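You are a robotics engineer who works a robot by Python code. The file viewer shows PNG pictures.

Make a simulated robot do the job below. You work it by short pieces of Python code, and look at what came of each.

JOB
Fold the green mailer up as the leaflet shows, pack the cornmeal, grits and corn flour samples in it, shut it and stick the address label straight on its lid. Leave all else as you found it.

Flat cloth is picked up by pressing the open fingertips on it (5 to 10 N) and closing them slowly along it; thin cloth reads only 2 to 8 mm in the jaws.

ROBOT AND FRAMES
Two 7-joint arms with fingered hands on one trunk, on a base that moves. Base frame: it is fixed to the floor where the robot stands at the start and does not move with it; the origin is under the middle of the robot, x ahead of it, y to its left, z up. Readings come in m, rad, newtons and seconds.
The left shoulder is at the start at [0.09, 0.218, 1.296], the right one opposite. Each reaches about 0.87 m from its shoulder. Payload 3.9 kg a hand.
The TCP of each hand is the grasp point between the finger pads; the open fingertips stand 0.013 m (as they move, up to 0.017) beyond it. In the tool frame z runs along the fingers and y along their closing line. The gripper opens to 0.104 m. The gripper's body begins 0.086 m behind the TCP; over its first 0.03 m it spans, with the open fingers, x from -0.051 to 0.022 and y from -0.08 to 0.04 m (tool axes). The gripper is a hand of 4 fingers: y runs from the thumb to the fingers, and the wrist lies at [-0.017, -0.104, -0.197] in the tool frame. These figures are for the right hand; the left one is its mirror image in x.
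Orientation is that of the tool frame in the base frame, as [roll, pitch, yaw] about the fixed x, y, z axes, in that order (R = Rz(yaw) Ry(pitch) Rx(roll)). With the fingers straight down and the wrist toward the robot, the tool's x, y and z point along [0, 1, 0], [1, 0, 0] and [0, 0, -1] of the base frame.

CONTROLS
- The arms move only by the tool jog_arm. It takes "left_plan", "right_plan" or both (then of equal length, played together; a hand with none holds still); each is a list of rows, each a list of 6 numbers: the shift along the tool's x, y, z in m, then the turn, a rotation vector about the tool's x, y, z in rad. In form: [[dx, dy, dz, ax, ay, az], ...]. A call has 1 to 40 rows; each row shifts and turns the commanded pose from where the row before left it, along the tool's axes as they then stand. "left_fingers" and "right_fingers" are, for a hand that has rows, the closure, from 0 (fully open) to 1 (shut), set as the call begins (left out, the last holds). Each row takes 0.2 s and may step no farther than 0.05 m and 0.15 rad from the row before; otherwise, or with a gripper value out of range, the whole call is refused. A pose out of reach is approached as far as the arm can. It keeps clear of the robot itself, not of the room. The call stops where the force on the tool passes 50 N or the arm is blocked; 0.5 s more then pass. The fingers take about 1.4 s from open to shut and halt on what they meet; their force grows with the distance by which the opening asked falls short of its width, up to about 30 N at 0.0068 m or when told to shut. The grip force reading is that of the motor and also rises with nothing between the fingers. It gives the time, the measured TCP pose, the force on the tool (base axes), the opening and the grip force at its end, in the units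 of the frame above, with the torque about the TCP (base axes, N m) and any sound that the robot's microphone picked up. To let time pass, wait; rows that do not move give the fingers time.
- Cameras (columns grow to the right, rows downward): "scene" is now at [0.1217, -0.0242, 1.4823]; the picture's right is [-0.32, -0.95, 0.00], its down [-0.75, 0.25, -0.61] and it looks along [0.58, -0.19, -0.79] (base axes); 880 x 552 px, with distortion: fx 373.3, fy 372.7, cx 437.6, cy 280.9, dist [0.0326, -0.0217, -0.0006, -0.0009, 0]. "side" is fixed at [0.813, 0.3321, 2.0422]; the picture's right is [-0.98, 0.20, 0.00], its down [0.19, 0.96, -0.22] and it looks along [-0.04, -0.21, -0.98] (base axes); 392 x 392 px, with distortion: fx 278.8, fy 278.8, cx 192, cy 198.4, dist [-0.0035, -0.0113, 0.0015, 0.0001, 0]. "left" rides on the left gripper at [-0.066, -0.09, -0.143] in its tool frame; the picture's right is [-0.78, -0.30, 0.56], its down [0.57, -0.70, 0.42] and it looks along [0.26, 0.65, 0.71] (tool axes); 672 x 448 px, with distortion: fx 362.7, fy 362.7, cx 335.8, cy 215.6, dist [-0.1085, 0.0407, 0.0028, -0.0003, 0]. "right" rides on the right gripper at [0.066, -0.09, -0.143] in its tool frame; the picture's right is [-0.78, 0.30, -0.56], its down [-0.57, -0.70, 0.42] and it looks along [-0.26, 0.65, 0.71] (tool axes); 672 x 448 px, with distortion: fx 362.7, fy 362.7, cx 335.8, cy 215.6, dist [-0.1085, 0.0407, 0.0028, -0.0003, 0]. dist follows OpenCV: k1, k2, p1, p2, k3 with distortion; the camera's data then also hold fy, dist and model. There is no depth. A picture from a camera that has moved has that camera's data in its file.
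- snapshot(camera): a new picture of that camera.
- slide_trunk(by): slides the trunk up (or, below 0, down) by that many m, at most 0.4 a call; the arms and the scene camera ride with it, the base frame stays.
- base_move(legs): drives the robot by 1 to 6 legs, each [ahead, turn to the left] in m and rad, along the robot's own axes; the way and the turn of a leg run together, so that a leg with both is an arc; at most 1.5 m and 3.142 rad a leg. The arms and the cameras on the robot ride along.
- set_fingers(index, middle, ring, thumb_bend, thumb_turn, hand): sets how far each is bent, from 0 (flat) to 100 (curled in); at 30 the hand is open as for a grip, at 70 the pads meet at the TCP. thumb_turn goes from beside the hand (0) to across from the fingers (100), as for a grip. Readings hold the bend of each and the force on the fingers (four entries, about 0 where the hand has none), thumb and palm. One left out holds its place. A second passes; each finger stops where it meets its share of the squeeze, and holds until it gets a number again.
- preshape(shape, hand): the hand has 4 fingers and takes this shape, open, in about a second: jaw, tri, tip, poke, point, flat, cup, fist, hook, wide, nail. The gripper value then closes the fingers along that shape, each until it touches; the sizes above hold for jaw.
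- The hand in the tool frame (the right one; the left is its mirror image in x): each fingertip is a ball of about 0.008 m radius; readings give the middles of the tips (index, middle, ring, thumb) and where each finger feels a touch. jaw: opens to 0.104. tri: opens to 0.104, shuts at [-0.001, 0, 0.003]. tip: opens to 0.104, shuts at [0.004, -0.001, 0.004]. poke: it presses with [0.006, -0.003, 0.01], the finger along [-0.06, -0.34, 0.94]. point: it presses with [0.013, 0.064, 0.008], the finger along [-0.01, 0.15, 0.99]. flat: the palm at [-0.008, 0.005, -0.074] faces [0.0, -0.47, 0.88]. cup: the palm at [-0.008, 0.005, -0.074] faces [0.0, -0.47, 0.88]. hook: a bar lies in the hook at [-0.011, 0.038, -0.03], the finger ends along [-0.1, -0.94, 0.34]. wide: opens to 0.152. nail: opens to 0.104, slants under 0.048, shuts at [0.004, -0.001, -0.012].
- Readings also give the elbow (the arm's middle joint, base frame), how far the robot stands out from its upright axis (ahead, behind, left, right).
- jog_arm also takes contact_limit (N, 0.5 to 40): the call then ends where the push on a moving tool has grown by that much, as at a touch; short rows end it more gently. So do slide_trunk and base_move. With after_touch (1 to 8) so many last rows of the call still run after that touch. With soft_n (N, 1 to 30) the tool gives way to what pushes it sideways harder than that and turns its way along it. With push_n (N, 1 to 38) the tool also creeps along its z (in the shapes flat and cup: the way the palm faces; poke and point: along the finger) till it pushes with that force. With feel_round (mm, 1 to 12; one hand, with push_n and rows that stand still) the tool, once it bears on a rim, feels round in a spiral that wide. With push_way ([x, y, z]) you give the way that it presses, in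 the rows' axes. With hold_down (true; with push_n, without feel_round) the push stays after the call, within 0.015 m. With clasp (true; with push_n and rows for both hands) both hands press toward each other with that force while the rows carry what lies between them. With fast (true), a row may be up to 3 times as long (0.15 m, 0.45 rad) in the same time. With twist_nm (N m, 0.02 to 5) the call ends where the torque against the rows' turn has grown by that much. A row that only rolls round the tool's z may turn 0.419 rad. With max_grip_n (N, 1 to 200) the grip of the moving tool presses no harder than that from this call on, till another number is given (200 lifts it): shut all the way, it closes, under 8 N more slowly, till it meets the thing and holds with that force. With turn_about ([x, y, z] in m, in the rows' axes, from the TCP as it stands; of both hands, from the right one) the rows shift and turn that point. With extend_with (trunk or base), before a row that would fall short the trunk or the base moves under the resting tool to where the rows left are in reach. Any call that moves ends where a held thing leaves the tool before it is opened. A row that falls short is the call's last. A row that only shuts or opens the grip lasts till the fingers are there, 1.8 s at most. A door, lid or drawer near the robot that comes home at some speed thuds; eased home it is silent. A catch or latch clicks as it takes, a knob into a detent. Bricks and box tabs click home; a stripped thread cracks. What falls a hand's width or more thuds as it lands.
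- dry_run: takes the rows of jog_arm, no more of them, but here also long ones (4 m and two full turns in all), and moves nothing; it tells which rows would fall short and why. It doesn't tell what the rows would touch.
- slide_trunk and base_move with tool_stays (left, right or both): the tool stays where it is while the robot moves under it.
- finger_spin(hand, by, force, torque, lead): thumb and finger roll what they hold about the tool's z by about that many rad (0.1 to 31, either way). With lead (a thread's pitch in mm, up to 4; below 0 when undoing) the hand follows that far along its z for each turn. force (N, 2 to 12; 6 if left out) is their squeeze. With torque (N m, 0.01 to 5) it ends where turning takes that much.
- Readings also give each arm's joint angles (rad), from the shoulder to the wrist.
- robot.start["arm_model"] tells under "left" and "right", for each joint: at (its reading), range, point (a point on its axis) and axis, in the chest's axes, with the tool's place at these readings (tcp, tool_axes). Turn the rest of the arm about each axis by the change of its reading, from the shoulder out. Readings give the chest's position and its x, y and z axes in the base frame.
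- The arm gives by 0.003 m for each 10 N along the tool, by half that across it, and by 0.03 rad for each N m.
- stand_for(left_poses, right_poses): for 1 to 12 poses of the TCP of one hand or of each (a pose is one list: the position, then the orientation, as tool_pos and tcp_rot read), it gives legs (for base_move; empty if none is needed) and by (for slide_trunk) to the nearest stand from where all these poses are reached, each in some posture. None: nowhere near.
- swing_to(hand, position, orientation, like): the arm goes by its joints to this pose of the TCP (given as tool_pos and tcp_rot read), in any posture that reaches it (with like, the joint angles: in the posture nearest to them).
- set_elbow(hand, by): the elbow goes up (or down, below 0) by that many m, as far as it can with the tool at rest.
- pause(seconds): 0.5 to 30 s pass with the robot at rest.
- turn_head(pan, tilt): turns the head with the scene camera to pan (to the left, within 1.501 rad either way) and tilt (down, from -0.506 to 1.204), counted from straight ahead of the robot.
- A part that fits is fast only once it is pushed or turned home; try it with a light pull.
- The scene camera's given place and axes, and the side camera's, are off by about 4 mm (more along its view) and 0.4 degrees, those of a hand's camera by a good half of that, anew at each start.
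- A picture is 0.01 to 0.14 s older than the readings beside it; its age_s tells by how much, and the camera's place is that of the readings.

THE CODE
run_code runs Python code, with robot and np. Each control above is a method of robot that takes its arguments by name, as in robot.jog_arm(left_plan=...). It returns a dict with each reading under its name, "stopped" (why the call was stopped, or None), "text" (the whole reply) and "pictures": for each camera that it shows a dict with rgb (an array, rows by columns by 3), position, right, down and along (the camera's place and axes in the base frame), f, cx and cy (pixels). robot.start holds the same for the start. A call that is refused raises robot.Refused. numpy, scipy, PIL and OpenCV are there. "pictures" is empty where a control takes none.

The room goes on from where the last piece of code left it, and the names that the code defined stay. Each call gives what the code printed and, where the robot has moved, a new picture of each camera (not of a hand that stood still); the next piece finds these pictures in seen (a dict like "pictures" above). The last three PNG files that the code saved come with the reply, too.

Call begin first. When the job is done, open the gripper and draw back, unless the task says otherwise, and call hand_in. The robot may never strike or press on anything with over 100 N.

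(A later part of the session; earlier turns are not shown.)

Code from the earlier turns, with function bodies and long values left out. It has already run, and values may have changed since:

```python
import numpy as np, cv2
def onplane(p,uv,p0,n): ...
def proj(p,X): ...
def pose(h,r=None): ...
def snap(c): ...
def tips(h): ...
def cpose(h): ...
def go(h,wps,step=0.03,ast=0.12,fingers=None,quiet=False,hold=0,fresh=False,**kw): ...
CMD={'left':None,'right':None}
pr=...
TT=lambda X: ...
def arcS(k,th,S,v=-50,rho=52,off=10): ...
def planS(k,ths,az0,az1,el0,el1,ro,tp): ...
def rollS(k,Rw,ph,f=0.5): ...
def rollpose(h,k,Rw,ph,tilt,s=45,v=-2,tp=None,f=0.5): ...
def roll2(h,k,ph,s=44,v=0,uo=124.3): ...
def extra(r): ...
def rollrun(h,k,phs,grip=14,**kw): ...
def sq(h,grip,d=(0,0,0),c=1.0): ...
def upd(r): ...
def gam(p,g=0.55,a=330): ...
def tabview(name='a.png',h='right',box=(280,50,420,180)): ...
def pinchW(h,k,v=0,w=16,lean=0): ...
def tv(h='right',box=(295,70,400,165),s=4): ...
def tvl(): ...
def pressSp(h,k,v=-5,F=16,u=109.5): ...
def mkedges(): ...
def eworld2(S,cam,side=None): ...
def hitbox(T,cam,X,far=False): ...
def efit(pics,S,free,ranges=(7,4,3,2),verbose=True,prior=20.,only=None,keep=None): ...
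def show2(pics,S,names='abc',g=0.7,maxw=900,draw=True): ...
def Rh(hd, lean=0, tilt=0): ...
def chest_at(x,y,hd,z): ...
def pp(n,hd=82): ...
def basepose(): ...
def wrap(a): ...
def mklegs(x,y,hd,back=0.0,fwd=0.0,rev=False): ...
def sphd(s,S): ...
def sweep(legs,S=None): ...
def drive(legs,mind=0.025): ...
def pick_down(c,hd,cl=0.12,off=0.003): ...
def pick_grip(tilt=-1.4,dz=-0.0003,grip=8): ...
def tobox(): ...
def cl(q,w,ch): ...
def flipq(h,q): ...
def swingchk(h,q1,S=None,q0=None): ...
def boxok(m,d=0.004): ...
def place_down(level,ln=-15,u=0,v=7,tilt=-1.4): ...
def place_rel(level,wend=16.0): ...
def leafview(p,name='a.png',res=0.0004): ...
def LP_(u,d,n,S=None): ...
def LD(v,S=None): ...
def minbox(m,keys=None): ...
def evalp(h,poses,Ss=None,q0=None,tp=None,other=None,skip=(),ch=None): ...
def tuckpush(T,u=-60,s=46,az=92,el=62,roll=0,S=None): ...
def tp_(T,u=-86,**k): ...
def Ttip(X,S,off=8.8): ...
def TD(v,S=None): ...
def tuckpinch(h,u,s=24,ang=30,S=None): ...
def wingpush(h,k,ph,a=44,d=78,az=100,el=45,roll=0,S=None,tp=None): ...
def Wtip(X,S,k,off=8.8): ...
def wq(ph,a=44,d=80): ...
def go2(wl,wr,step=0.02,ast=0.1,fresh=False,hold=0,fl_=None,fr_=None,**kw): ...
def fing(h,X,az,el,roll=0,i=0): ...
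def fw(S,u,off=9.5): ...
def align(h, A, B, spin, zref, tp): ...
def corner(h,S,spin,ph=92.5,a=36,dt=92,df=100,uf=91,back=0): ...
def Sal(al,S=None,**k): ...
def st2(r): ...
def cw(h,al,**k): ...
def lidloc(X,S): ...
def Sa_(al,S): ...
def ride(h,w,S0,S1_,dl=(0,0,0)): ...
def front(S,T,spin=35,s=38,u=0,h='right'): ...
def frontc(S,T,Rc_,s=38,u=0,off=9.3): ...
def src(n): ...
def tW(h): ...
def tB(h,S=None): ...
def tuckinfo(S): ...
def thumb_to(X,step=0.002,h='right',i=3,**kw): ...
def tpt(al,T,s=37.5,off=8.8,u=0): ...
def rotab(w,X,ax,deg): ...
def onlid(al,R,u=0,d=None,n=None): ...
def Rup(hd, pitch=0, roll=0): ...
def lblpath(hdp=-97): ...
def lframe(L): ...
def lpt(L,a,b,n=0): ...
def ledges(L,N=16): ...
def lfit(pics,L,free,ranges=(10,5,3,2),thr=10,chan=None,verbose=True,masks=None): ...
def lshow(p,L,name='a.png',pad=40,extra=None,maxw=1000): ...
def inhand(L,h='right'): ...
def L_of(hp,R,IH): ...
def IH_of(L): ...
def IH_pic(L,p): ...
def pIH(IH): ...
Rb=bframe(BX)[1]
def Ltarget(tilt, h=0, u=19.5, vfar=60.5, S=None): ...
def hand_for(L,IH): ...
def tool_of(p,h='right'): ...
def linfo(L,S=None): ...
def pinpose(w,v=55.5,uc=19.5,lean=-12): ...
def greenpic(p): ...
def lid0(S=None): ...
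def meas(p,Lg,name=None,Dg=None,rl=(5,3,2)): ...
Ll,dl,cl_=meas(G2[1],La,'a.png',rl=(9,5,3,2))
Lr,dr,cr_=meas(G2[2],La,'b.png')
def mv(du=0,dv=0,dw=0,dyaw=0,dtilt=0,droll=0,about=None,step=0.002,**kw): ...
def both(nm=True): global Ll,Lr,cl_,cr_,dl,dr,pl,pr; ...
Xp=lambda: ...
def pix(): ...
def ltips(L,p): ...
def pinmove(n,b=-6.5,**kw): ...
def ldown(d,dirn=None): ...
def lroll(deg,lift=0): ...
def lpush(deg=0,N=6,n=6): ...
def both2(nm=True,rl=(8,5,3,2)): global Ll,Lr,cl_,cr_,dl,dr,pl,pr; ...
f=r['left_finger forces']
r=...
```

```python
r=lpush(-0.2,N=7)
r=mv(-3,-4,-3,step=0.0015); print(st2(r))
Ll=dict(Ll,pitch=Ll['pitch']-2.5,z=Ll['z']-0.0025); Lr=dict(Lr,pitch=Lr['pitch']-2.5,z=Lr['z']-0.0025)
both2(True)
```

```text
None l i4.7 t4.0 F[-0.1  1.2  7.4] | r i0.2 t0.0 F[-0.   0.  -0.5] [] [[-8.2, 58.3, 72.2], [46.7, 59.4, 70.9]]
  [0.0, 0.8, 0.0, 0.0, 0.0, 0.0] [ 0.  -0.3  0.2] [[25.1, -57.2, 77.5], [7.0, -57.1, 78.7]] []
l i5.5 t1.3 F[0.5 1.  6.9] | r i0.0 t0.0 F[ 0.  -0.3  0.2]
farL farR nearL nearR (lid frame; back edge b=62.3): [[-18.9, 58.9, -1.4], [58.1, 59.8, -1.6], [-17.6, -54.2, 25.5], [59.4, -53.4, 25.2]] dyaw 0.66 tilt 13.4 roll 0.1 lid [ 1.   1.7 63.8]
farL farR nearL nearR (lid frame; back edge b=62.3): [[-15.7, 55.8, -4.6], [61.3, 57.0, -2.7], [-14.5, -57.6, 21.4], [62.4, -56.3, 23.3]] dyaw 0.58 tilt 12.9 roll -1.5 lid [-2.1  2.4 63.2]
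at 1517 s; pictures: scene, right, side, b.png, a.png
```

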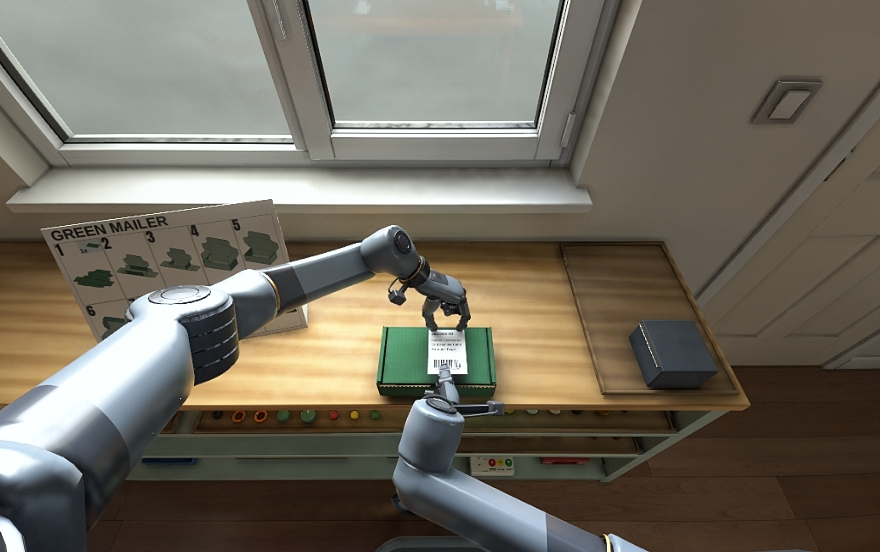

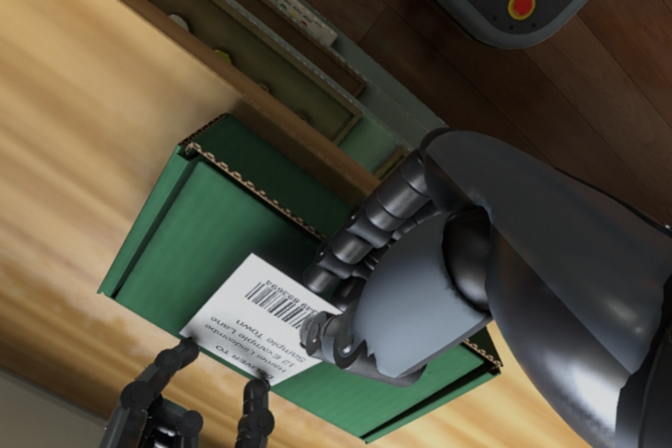

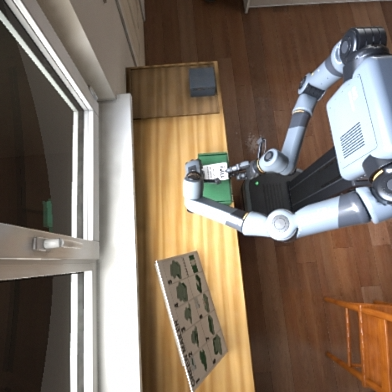

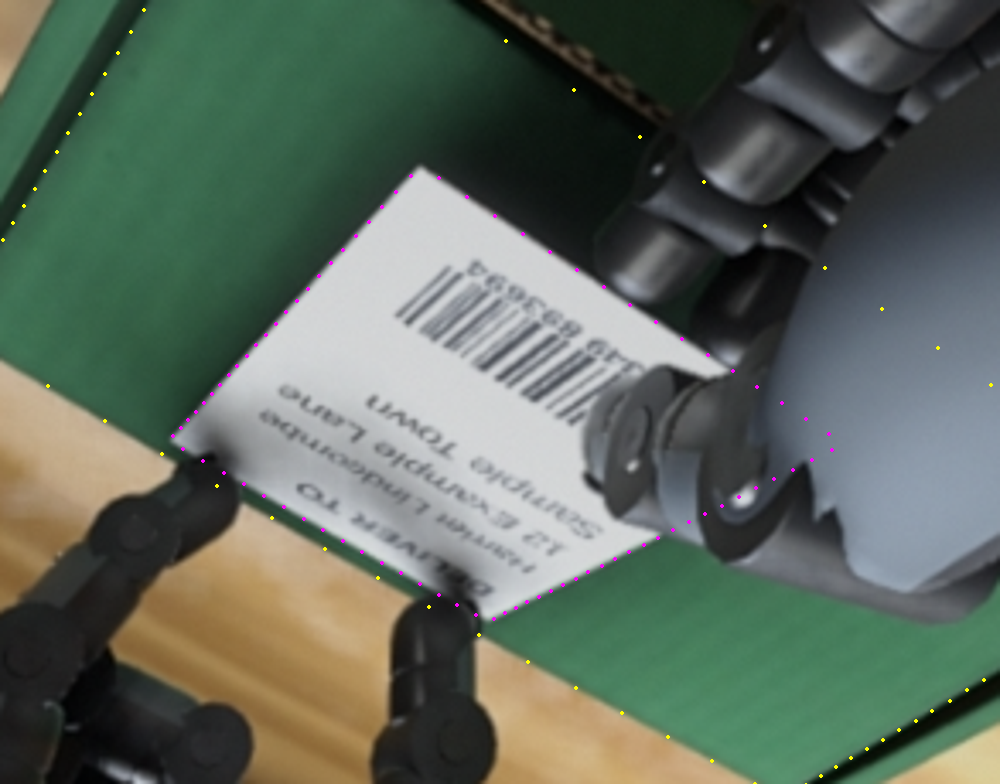

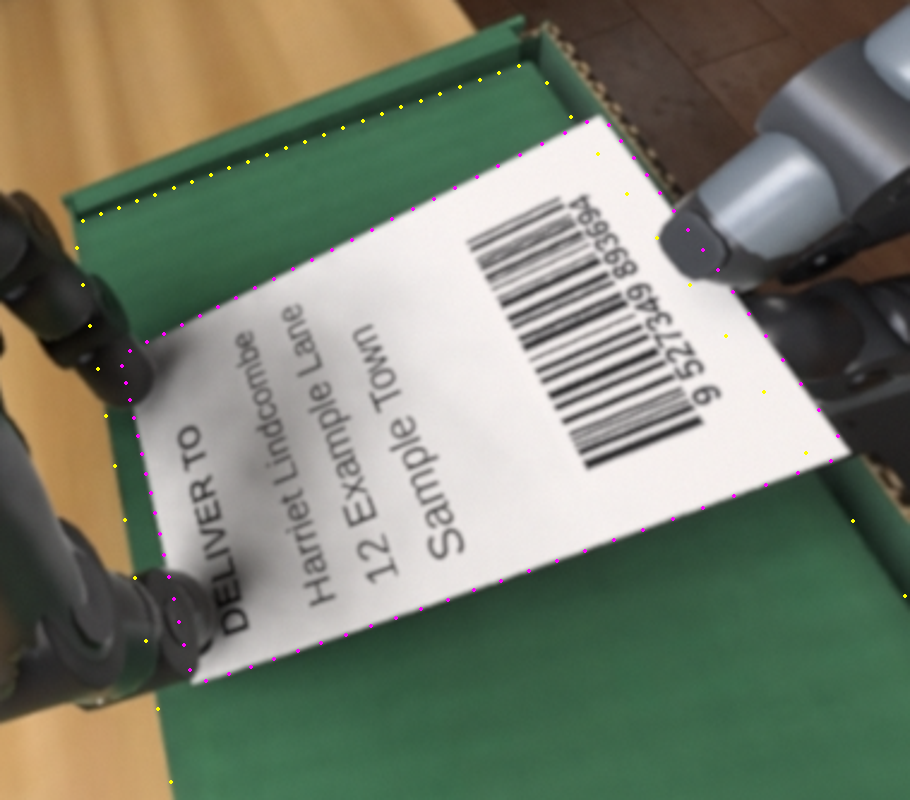

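```python
r=mv(1,4,1,step=0.0015); print(st2(r))
def lslide(dv=0,du=0,dyaw=0,deg=0,N=3,n=4,k=4):
    R=pose('left')[1]; way=[float(x) for x in R.T@np.array([0,0,-1.])]; rv=R.T@(Rb[:,1]*np.radians(deg)+Rb[:,2]*np.radians(dyaw)); d=R.T@Rb@np.array([du,dv,0])*1e-3
    rows=[[float(x) for x in np.r_[d,rv]/k]]*k+[[0.]*6]*n
    r=upd(robot.jog_arm(left_plan=rows,push_n=N,push_way=way,hold_down=True)); print(r['stopped'],st2(r),extra(r),tB('left')[[3,0]].tolist()); return r
r=lslide(N=3,deg=-0.15,n=6)
both2(False)
r=lslide(dv=2.5,dyaw=-0.5,N=3)
both2(True)
```

```text
[0.1, 2.2, 0.0, 0.0, 0.0, 0.0] [-1.  -1.3  0.6] [[26.9, -53.7, 78.8], [8.8, -53.6, 80.0]] []
l i1.3 t6.4 F[0.5 1.4 7. ] | r i0.1 t0.0 F[-1.  -1.3  0.6]
None l i0.8 t2.5 F[-0.1  0.2  3.3] | r i0.0 t0.0 F[-0.4 -0.5  1. ] [] [[-10.0, 58.6, 73.3], [45.5, 58.5, 72.5]]
farL farR nearL nearR (lid frame; back edge b=62.3): [[-19.1, 58.6, -1.5], [57.9, 59.6, -1.6], [-17.7, -53.7, 28.6], [59.3, -52.7, 28.5]] dyaw 0.75 tilt 15.0 roll 0.0 lid [ 0.4  0.3 64.5]
farL farR nearL nearR (lid frame; back edge b=62.3): [[-16.3, 55.3, -4.1], [60.6, 56.6, -2.3], [-15.1, -57.1, 25.7], [61.9, -55.8, 27.5]] dyaw 0.62 tilt 14.8 roll -1.4 lid [-1.8  2.4 64.4]
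None l i3.4 t0.0 F[0.3 0.  2.6] | r i0.0 t0.1 F[-0.7 -0.4  1.3] [] [[-8.0, 61.1, 74.3], [46.8, 61.3, 73.5]]
farL farR nearL nearR (lid frame; back edge b=62.3): [[-19.0, 58.3, -1.3], [58.0, 59.3, -1.5], [-17.5, -53.9, 29.2], [59.5, -52.9, 29.0]] dyaw 0.72 tilt 15.2 roll 0.1 lid [ 0.5  0.5 64.5]
farL farR nearL nearR (lid frame; back edge b=62.3): [[-16.2, 55.2, -4.2], [60.8, 56.8, -2.4], [-14.5, -57.2, 25.6], [62.4, -55.6, 27.4]] dyaw 0.85 tilt 14.9 roll -1.4 lid [-3.2  1.5 63.2]
at 1523 s; pictures: scene, right, side, b.png, a.png
```

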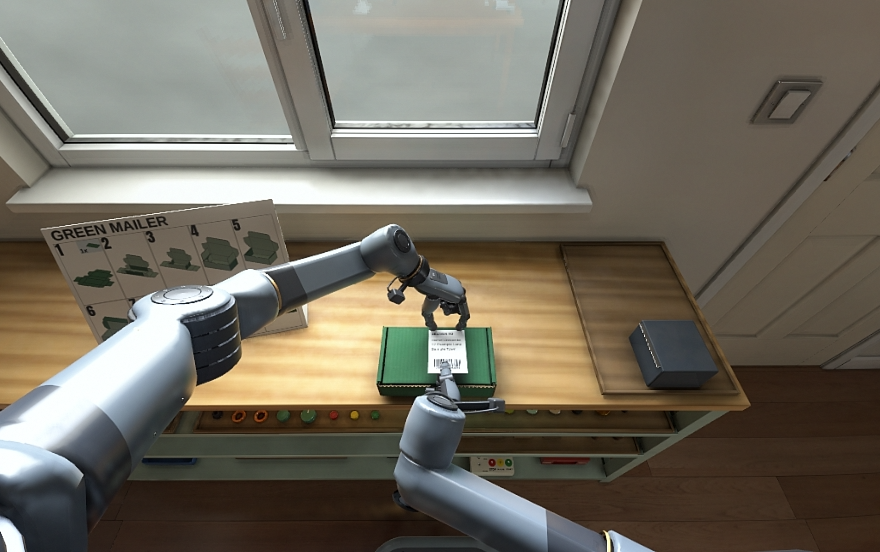

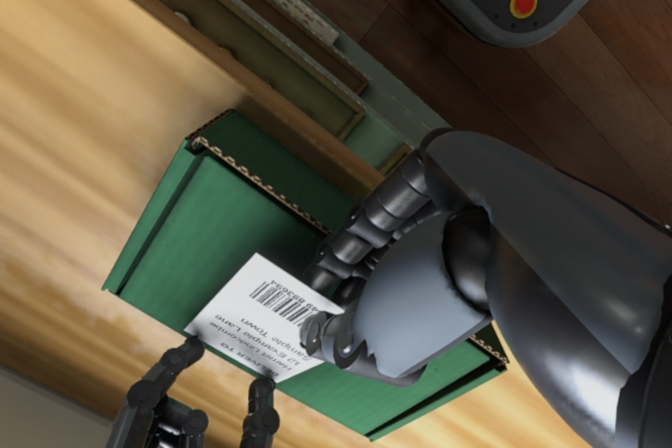

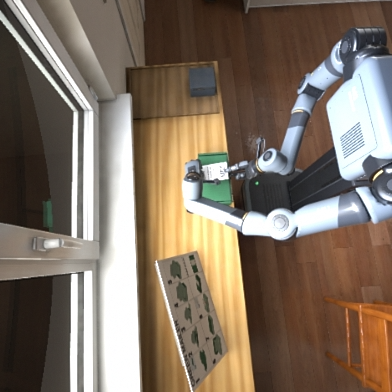

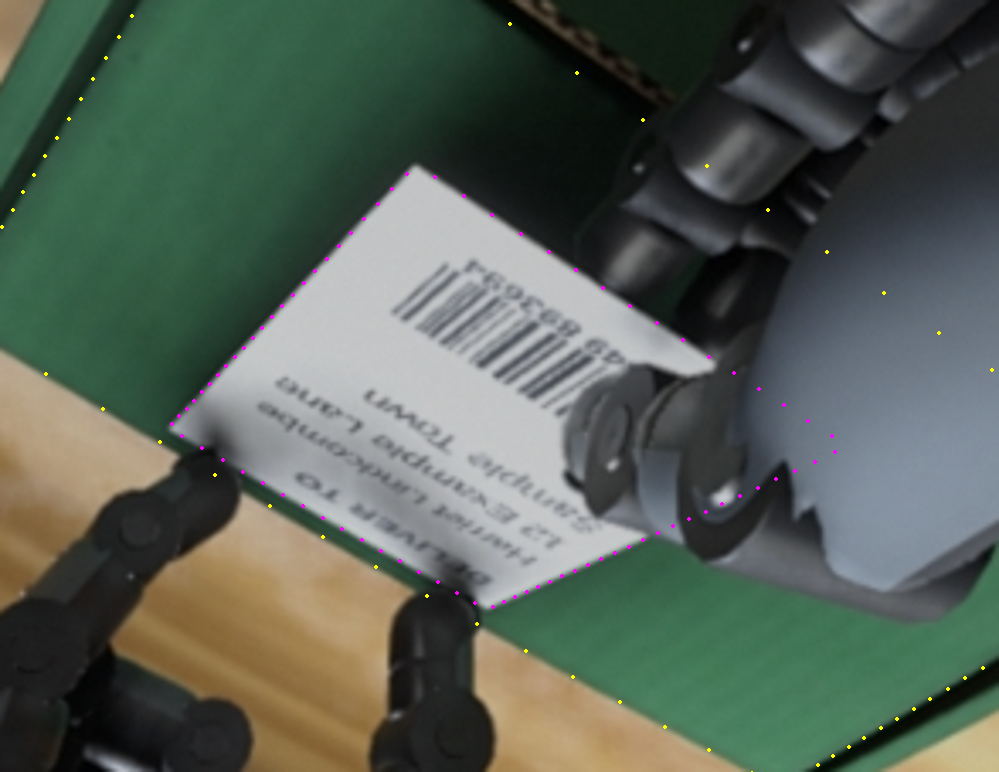

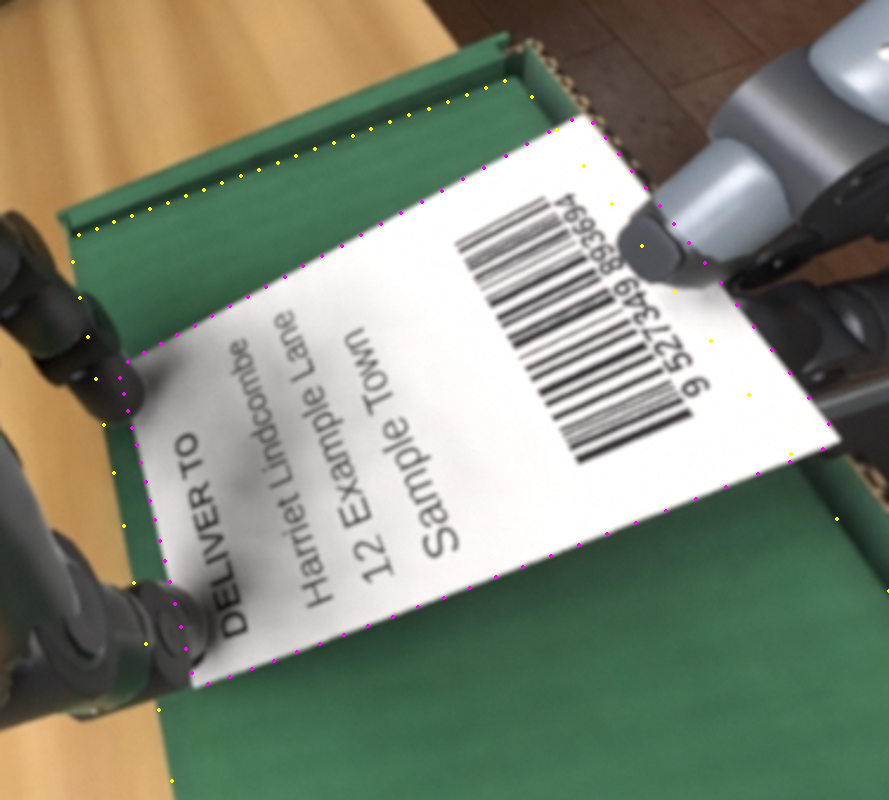

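```python
r=mv(0,1,2,step=0.0015); print(st2(r))
r=mv(1.5,10.5,3.5,step=0.002); print(st2(r))
r=go('right',[cpose('right')],fingers=1.0,hold=8,quiet=True,max_grip_n=8); print(r['stopped'],r['right_finger forces'],st2(r),r['right_bend'],tips('right')[[0,1,3]].round(4).tolist())
Ll=dict(Ll,pitch=Ll['pitch']+2.2,z=Ll['z']+0.0022); Lr=dict(Lr,pitch=Lr['pitch']+2.2,z=Lr['z']+0.0022)
both2(True); pIH(IH_pic(Lr,pr))
```

```text
[0.1, 0.1, 0.0, 0.0, 0.1, 0.1] [-0.2 -0.   0.1] [[26.5, -51.6, 80.2], [8.6, -51.8, 81.0]] []
l i0.1 t2.7 F[ 0.3 -0.3  2.9] | r i0.1 t0.1 F[-0.2 -0.   0.1]
  [0.0, 0.0, 0.0, 0.1, 0.0, 0.0] [ 0.3  0.  -0.2] [[26.3, -40.5, 84.1], [8.2, -40.6, 83.8]] []
l i0.0 t1.5 F[ 0.2 -0.5  3.4] | r i0.0 t0.0 F[ 0.3  0.  -0.2]
None [3.4, 2.7, 0.0, 0.0, 5.9, 0.0] l i1.1 t2.2 F[-0.   0.1  2.8] | r i3.4 t5.9 F[-0.2 -0.1  0.1] [71.0, 71.0, 100.0, 67.0, 100.0] [[0.007, 0.0029, 0.0036], [-0.0105, 0.0033, 0.0022], [-0.0002, -0.0103, 0.0016]]
farL farR nearL nearR (lid frame; back edge b=62.3): [[-19.9, 57.0, -1.6], [57.1, 58.7, -1.6], [-17.5, -52.8, 36.7], [59.5, -51.1, 36.7]] dyaw 1.26 tilt 19.2 roll -0.0 lid [-0.1  1.6 64. ]
farL farR nearL nearR (lid frame; back edge b=62.3): [[-20.4, 56.4, -0.4], [56.5, 58.5, 1.2], [-18.3, -53.6, 37.3], [58.7, -51.5, 38.9]] dyaw 1.10 tilt 18.9 roll -1.3 lid [ 1.5  0.4 60.1]
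in hand [ 0.3 -7.7 48.3] [2.76 0.67 1.54]
at 1530 s; pictures: scene, right, left, side, b.png, a.png
```

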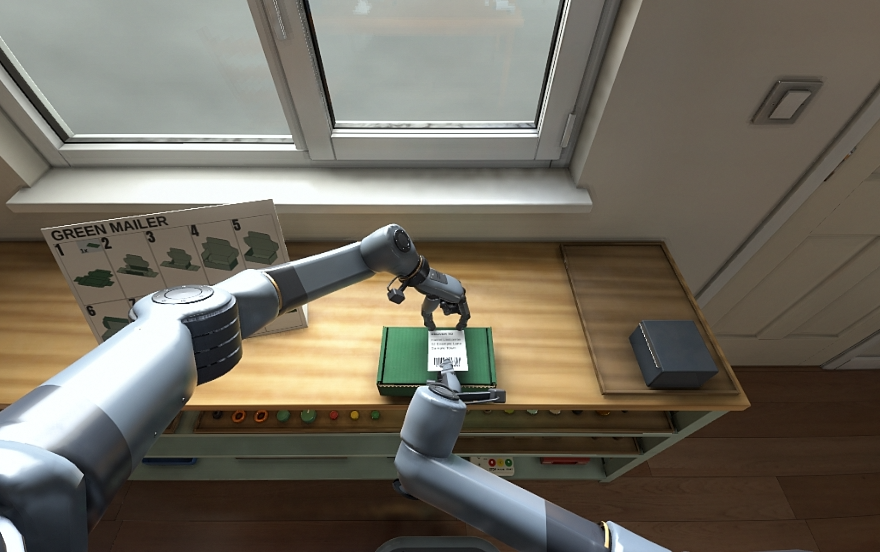

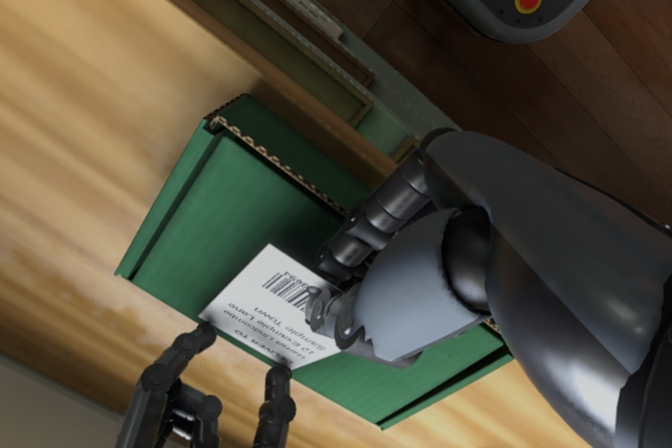

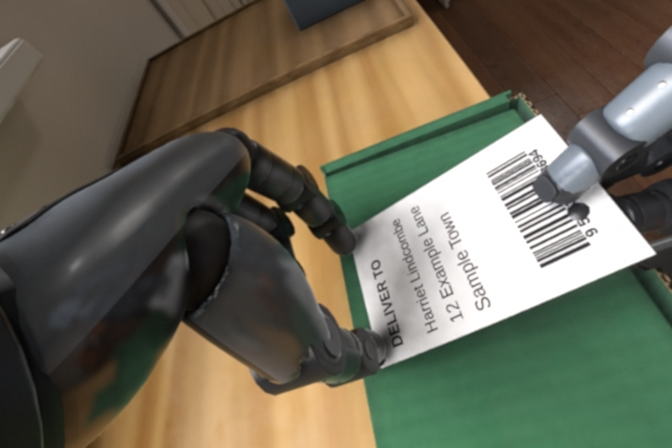

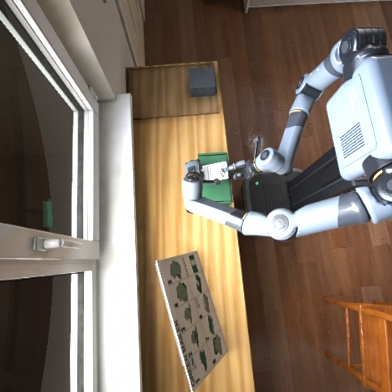

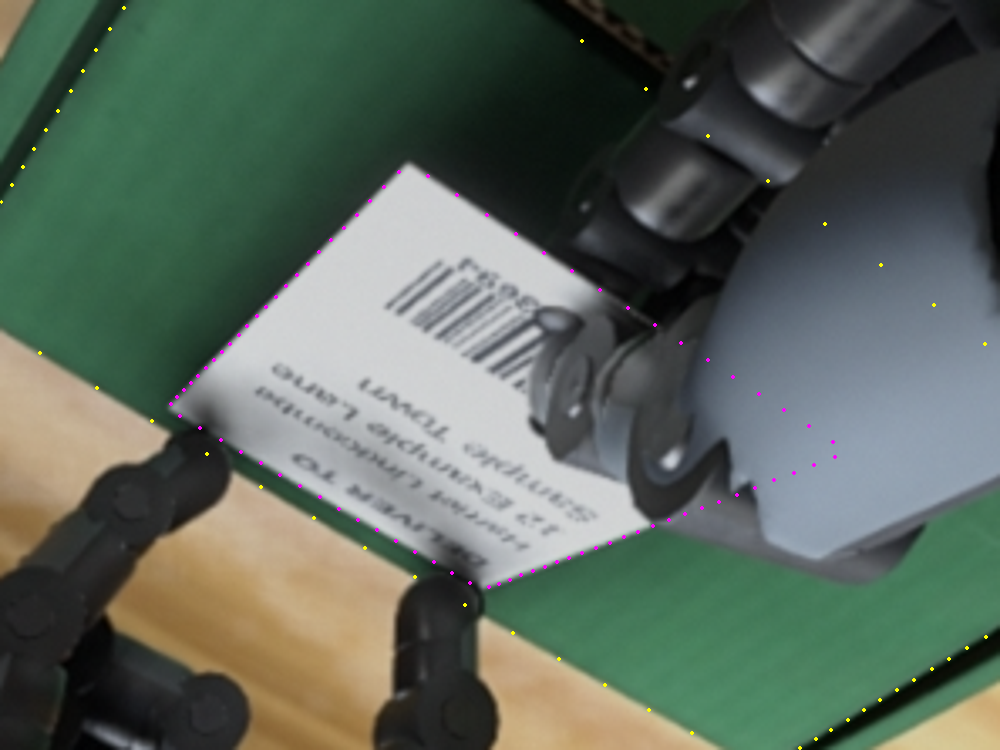

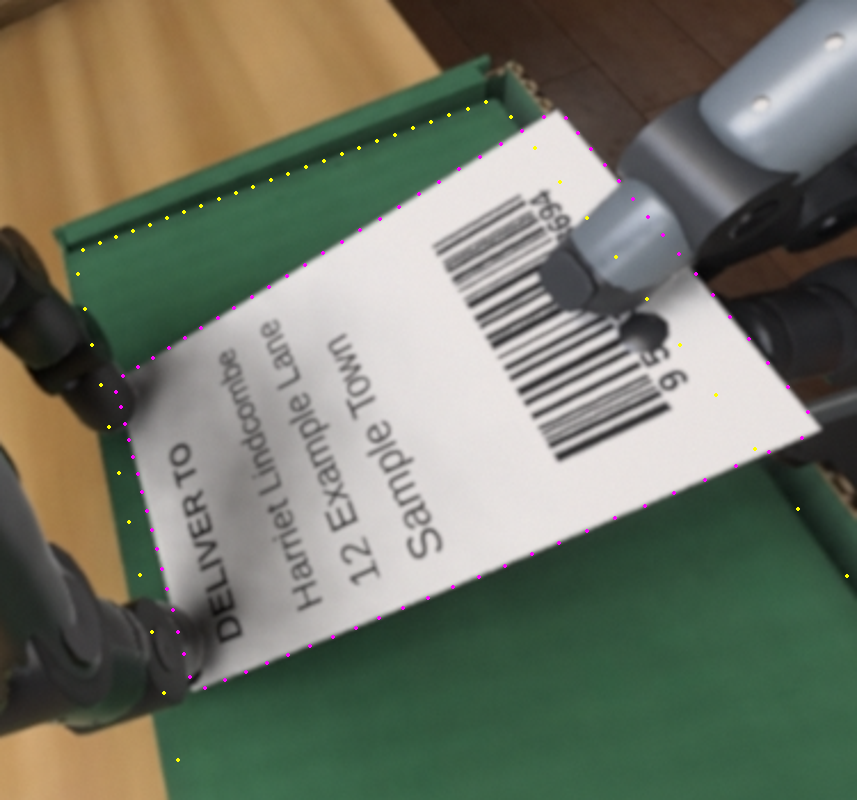

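```python
R=pose('left')[1]; d=R.T@(Rb@np.array([0,0.003,0.012]))/4
r=upd(robot.jog_arm(left_plan=[[float(x) for x in d]+[0,0,0]]*4+[[0.]*6]*3)); print(r['stopped'],st2(r),tB('left')[[3,0]].tolist())
CMD['left']=pose('left')
both2(False); pIH(IH_pic(Lr,pr))
def margins(p,L,d):
    # back margin measured directly in the lid plane: label far corners and lid back edge from the same picture
    o,R=lframe(d); c=lpt(L,np.array([-1,1])*L['w']/2,L['l']/2); out=[]
    for x in c:
        X=onplane(p,proj(p,x)[0],o,R[:,2]); q=(X-o)@R*1e3; out.append((round(q[0],1),round(d['l']/2-q[1],1)))
    return out
print('left',margins(pl,Ll,dl),'right',margins(pr,Lr,dr))
```

```text
None l i0.0 t0.0 F[-0.2 -0.1  0.2] | r i3.4 t5.8 F[-0.   0.2  0. ] [[-8.8, 62.7, 82.3], [47.0, 62.8, 82.2]]
farL farR nearL nearR (lid frame; back edge b=62.3): [[-21.3, 57.6, 0.9], [55.7, 60.1, -0.6], [-17.0, -52.9, 37.0], [60.0, -50.4, 35.5]] dyaw 2.20 tilt 18.1 roll 1.1 lid [-0.1  1.7 64.1]
farL farR nearL nearR (lid frame; back edge b=62.3): [[-18.2, 54.7, -2.2], [58.8, 57.4, -2.2], [-14.3, -55.7, 34.1], [62.6, -53.0, 34.1]] dyaw 1.99 tilt 18.2 roll -0.1 lid [-3.   4.1 63.2]
in hand [-0.3 -8.6 48.2] [3.89 1.48 2.42]
left [(np.float64(-18.6), np.float64(7.9)), (np.float64(57.4), np.float64(5.2))] right [(np.float64(-21.8), np.float64(3.6)), (np.float64(55.8), np.float64(2.9))]
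at 1531 s; pictures: scene, left, side
```

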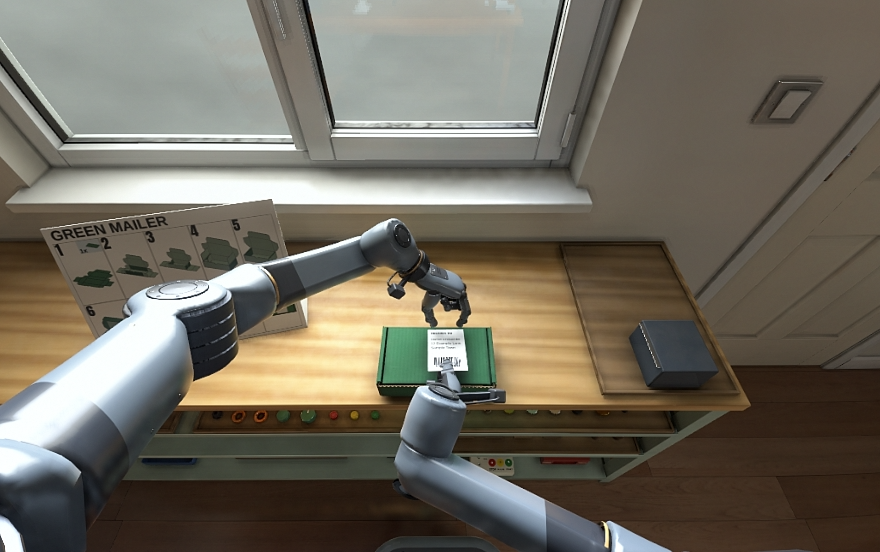

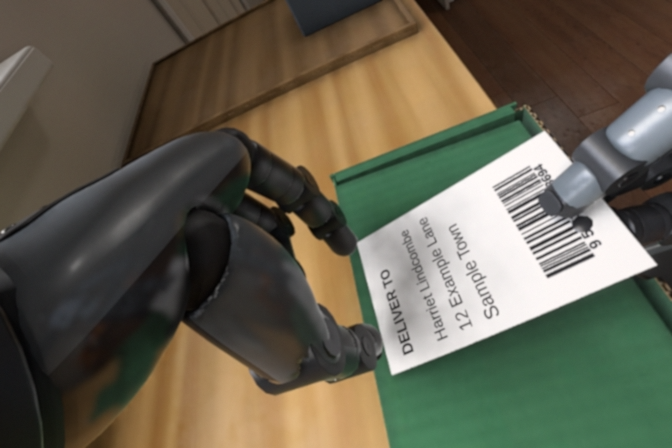

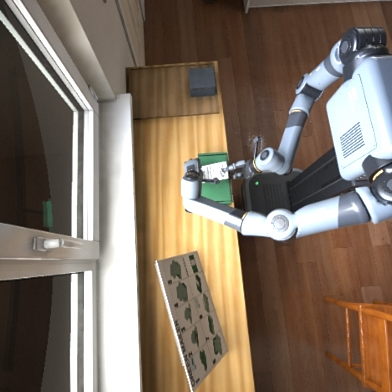

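```python
r=mv(0,3.6,0,dyaw=-2.0,about=lpt(Lr,0,0),step=0.001)
both2(False); pIH(IH_pic(Lr,pr)); print('left',np.array(margins(pl,Ll,dl)).tolist(),'right',np.array(margins(pr,Lr,dr)).tolist())
r=mv(0,0.3,-0.8,dtilt=0.4,about=Xp(),step=0.001)
both2(True); pIH(IH_pic(Lr,pr)); print('left',np.array(margins(pl,Ll,dl)).tolist(),'right',np.array(margins(pr,Lr,dr)).tolist())
```

```text
[3.6, 2.3, 0.1, 0.0, 5.9, 0.0] [ 0.1 -0.2  0.2] [[25.3, -37.7, 86.4], [7.7, -38.5, 86.1]] []
farL farR nearL nearR (lid frame; back edge b=62.3): [[-16.3, 63.4, 0.1], [60.6, 61.5, 0.9], [-19.5, -47.1, 36.2], [57.5, -49.0, 37.0]] dyaw -1.60 tilt 18.1 roll -0.6 lid [-0.4  2.1 62.5]
farL farR nearL nearR (lid frame; back edge b=62.3): [[-12.5, 60.2, -3.5], [64.4, 58.4, -0.6], [-16.5, -50.3, 32.5], [60.5, -52.1, 35.3]] dyaw -2.02 tilt 18.0 roll -2.1 lid [-3.6  4.1 63.8]
in hand [ 0.7 -8.6 49. ] [4.12 0.38 0.73]
left [[-13.3, 2.7], [64.0, 4.0]] right [[-16.4, -1.3], [60.5, -0.4]]
  [3.7, 2.4, 0.1, 0.0, 6.0, 0.1] [0.2 0.2 0. ] [[25.9, -39.3, 86.5], [8.3, -40.0, 86.2]] []
farL farR nearL nearR (lid frame; back edge b=62.3): [[-15.9, 62.8, -1.5], [61.0, 61.0, -0.3], [-19.2, -47.4, 35.3], [57.7, -49.3, 36.5]] dyaw -1.69 tilt 18.4 roll -0.9 lid [ 0.5  0.5 64.1]
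farL farR nearL nearR (lid frame; back edge b=62.3): [[-12.4, 60.3, -5.0], [64.5, 58.3, -2.2], [-16.7, -50.1, 31.3], [60.3, -52.1, 34.1]] dyaw -2.15 tilt 18.2 roll -2.1 lid [-3.3  4.1 63.5]
in hand [ 1.  -9.1 48. ] [4.31 0.1  0.54]
left [[-13.6, 2.9], [63.0, 4.4]] right [[-15.1, 1.2], [61.0, 1.6]]
at 1534 s; pictures: scene, right, side, b.png, a.png
```

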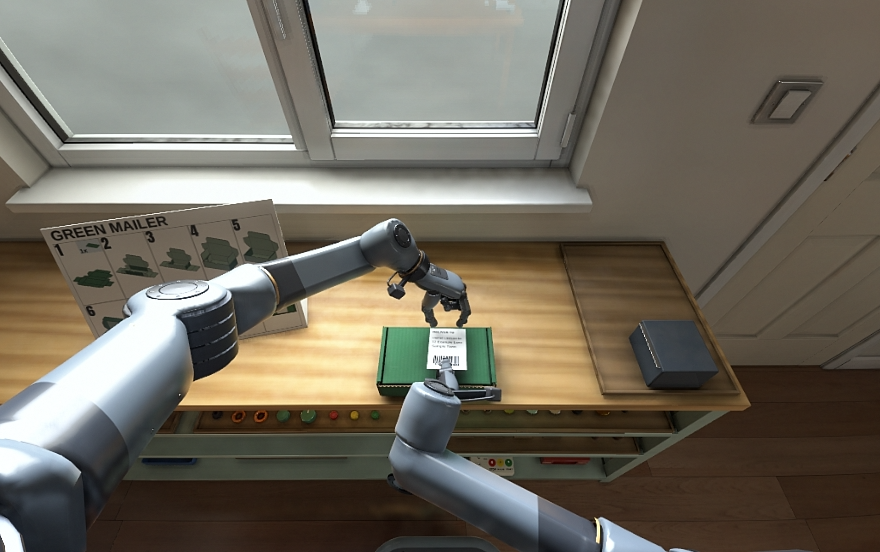

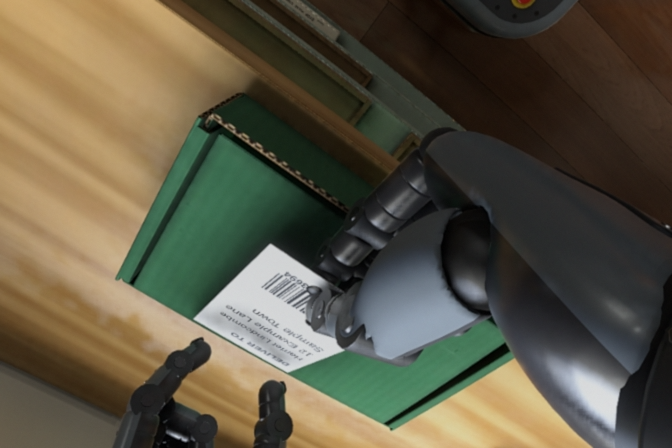

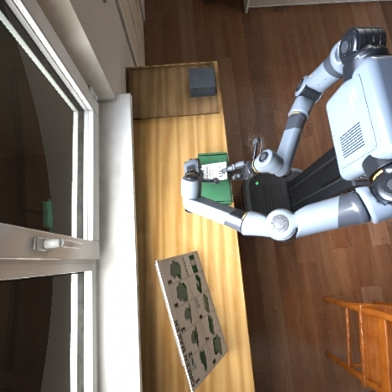

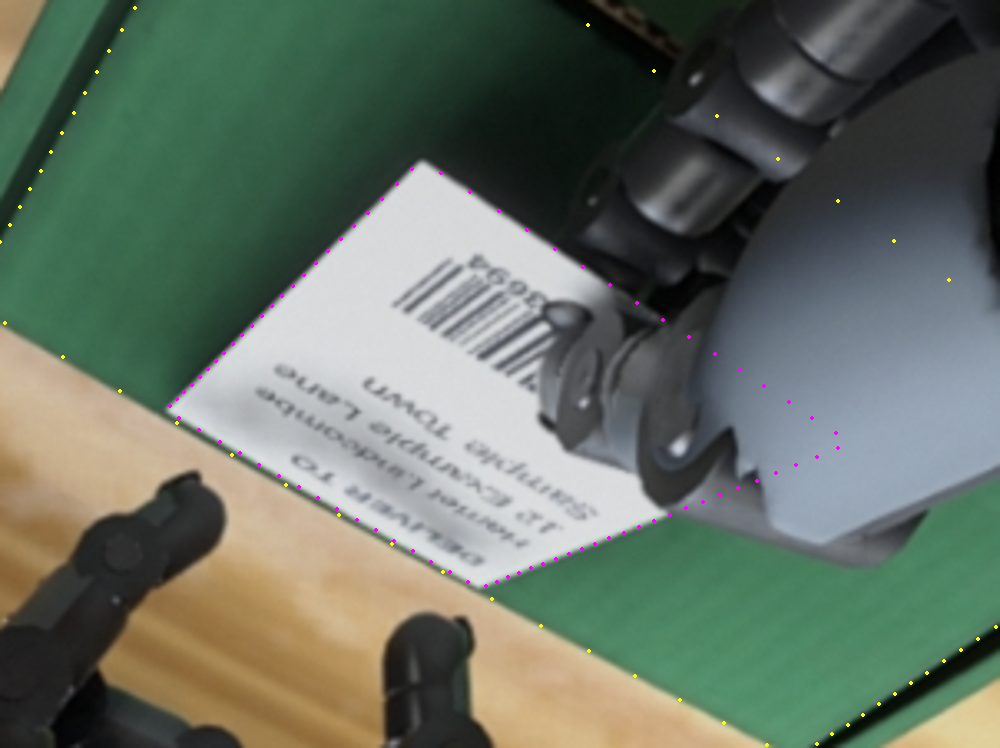

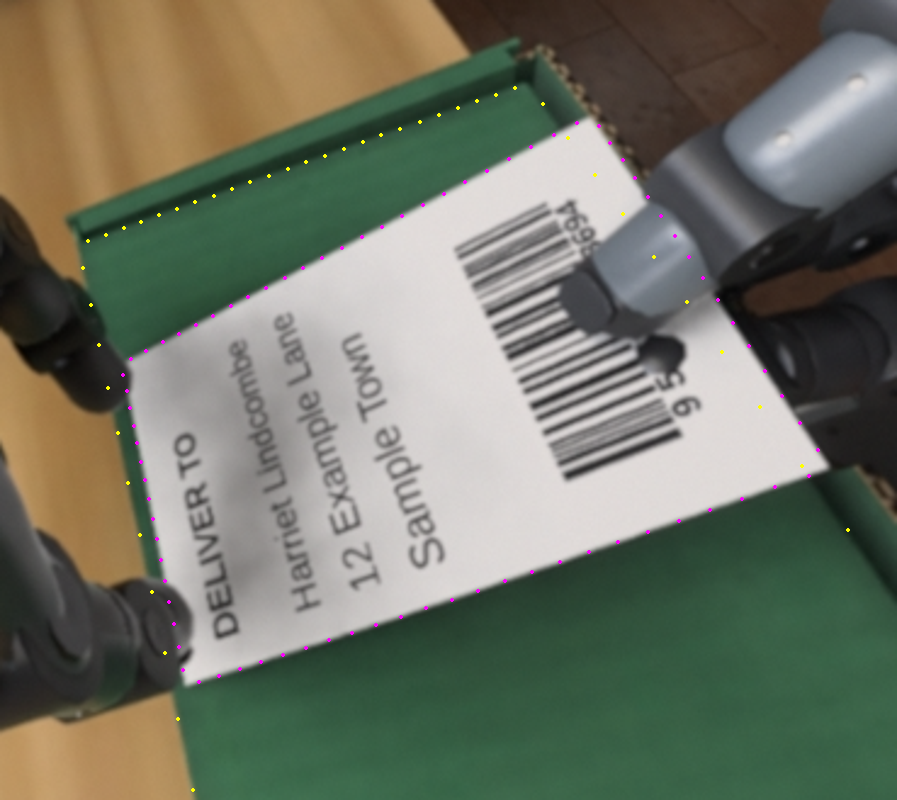

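```python
def rep(nm=True):
    both2(nm); pIH(IH_pic(Lr,pr)); print('left',np.array(margins(pl,Ll,dl)).tolist(),'right',np.array(margins(pr,Lr,dr)).tolist())
r=mv(-0.5,0.3,0,dyaw=1.5,droll=0.5,about=lpt(Lr,0,0),step=0.001)
rep(True)
```

```text
[3.6, 2.5, 0.0, 0.1, 5.9, 0.0] [ 0.2 -0.3 -0. ] [[27.9, -38.4, 85.7], [10.4, -39.6, 85.6]] []
farL farR nearL nearR (lid frame; back edge b=62.3): [[-17.3, 62.2, -1.6], [59.7, 62.1, -1.1], [-17.8, -48.1, 35.3], [59.2, -48.3, 35.7]] dyaw -0.26 tilt 18.5 roll -0.4 lid [ 1.   2.8 64.7]
farL farR nearL nearR (lid frame; back edge b=62.3): [[-13.7, 59.7, -5.1], [63.3, 59.7, -2.9], [-14.9, -50.7, 31.3], [62.1, -50.8, 33.5]] dyaw -0.60 tilt 18.2 roll -1.7 lid [-3.3  4.1 63.6]
in hand [ 1.  -8.9 48.3] [4.24 0.16 0.58]
left [[-14.9, 3.5], [61.3, 3.2]] right [[-16.4, 1.8], [59.9, 1.5]]
at 1535 s; pictures: scene, side, b.png, a.png
```

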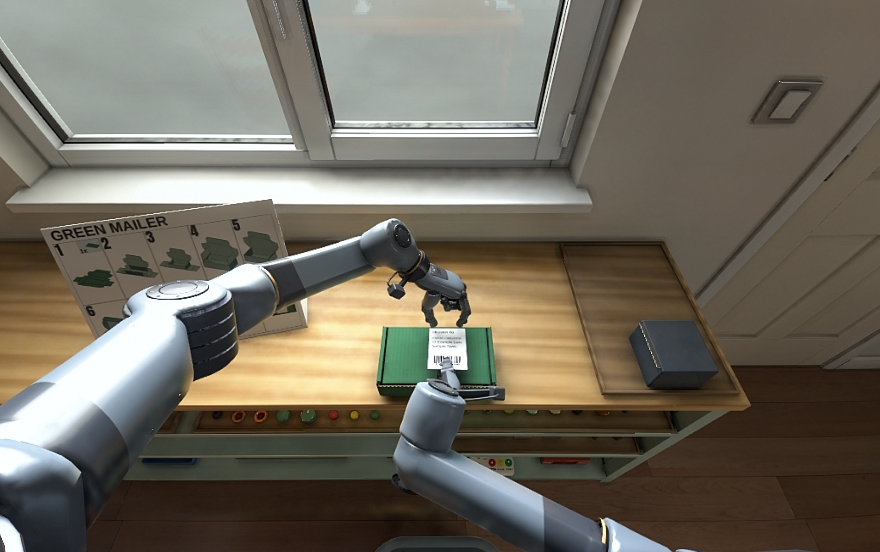

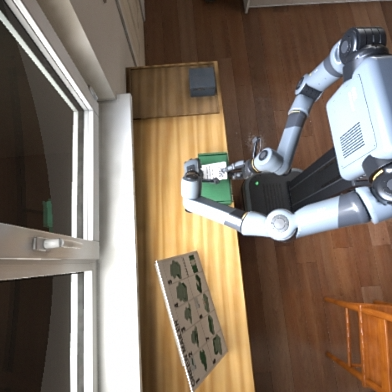

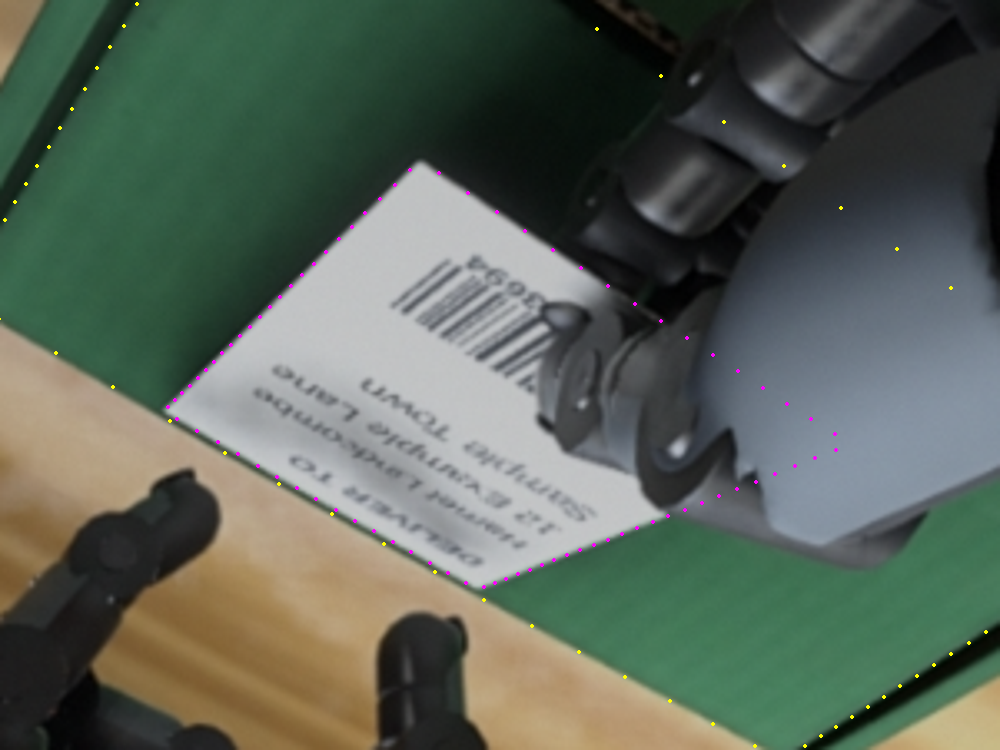

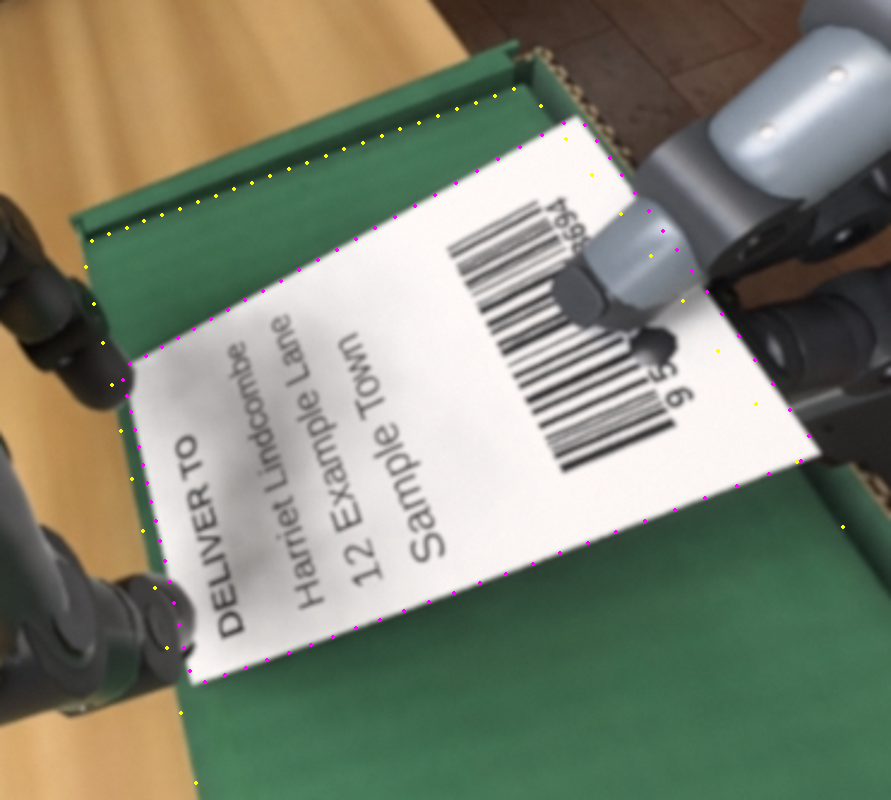

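```python
T,c=ltips(Ll,pl); print(c.round(1))
l2=Ll['l']/2; tg=lpt(Ll,0,l2-8.0,13.0); dlt=tg-T.mean(0); print((Rb.T@dlt*1e3).round(1))
p,R=cpose('left')
r=go('left',[(p+dlt*[1,1,0],R),(p+dlt,R)],step=0.002,hold=3,quiet=True); print(st2(r),tB('left')[[3,0]].tolist())
r=lslide(N=3,n=6,k=1)
f=r['left_finger forces']
if min(f[0],f[4])<0.5: r=lslide(N=3,deg=(0.3 if f[4]>f[0] else -0.3),n=4,k=2)
rep(True); T,c=ltips(Ll,pl); print(c.round(1))
```

```text
[[-28.7  -5.3  21.8]
 [ 27.   -4.8  20. ]]
[ 1.  -5.  -6.8]
l i0.0 t0.0 F[-0.2  0.1  0.2] | r i4.0 t6.5 F[-0.   0.2 -0.1] [[-7.3, 58.4, 77.5], [48.4, 58.5, 77.4]]
None l i0.0 t3.5 F[-0.1  0.   2.3] | r i3.7 t6.1 F[ 0.2  0.2 -0.1] [] [[-7.4, 60.0, 75.8], [48.4, 60.1, 75.6]]
None l i2.8 t0.0 F[0.7 0.7 3. ] | r i3.7 t6.2 F[ 0.   0.  -0.1] [] [[-8.4, 57.8, 75.5], [47.2, 57.9, 74.0]]
farL farR nearL nearR (lid frame; back edge b=62.3): [[-17.0, 61.9, -1.6], [60.0, 61.1, -1.5], [-18.1, -48.4, 35.4], [58.9, -49.1, 35.5]] dyaw -0.54 tilt 18.6 roll -0.0 lid [ 1.1  3.  64.7]
farL farR nearL nearR (lid frame; back edge b=62.3): [[-20.4, 62.7, 2.3], [56.6, 62.3, 4.2], [-21.8, -47.9, 38.3], [55.1, -48.3, 40.2]] dyaw -0.73 tilt 18.0 roll -1.4 lid [ 3.4  0.3 56.7]
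in hand [ 1.  -8.7 48.1] [4.14 0.54 0.47]
left [[-19.9, -0.9], [59.4, -1.0]] right [[-16.1, 2.2], [60.2, 2.9]]
[[-29.2  -7.3  13.3]
 [ 26.3  -6.4  10.7]]
at 1541 s; pictures: scene, left, side, b.png, a.png
```

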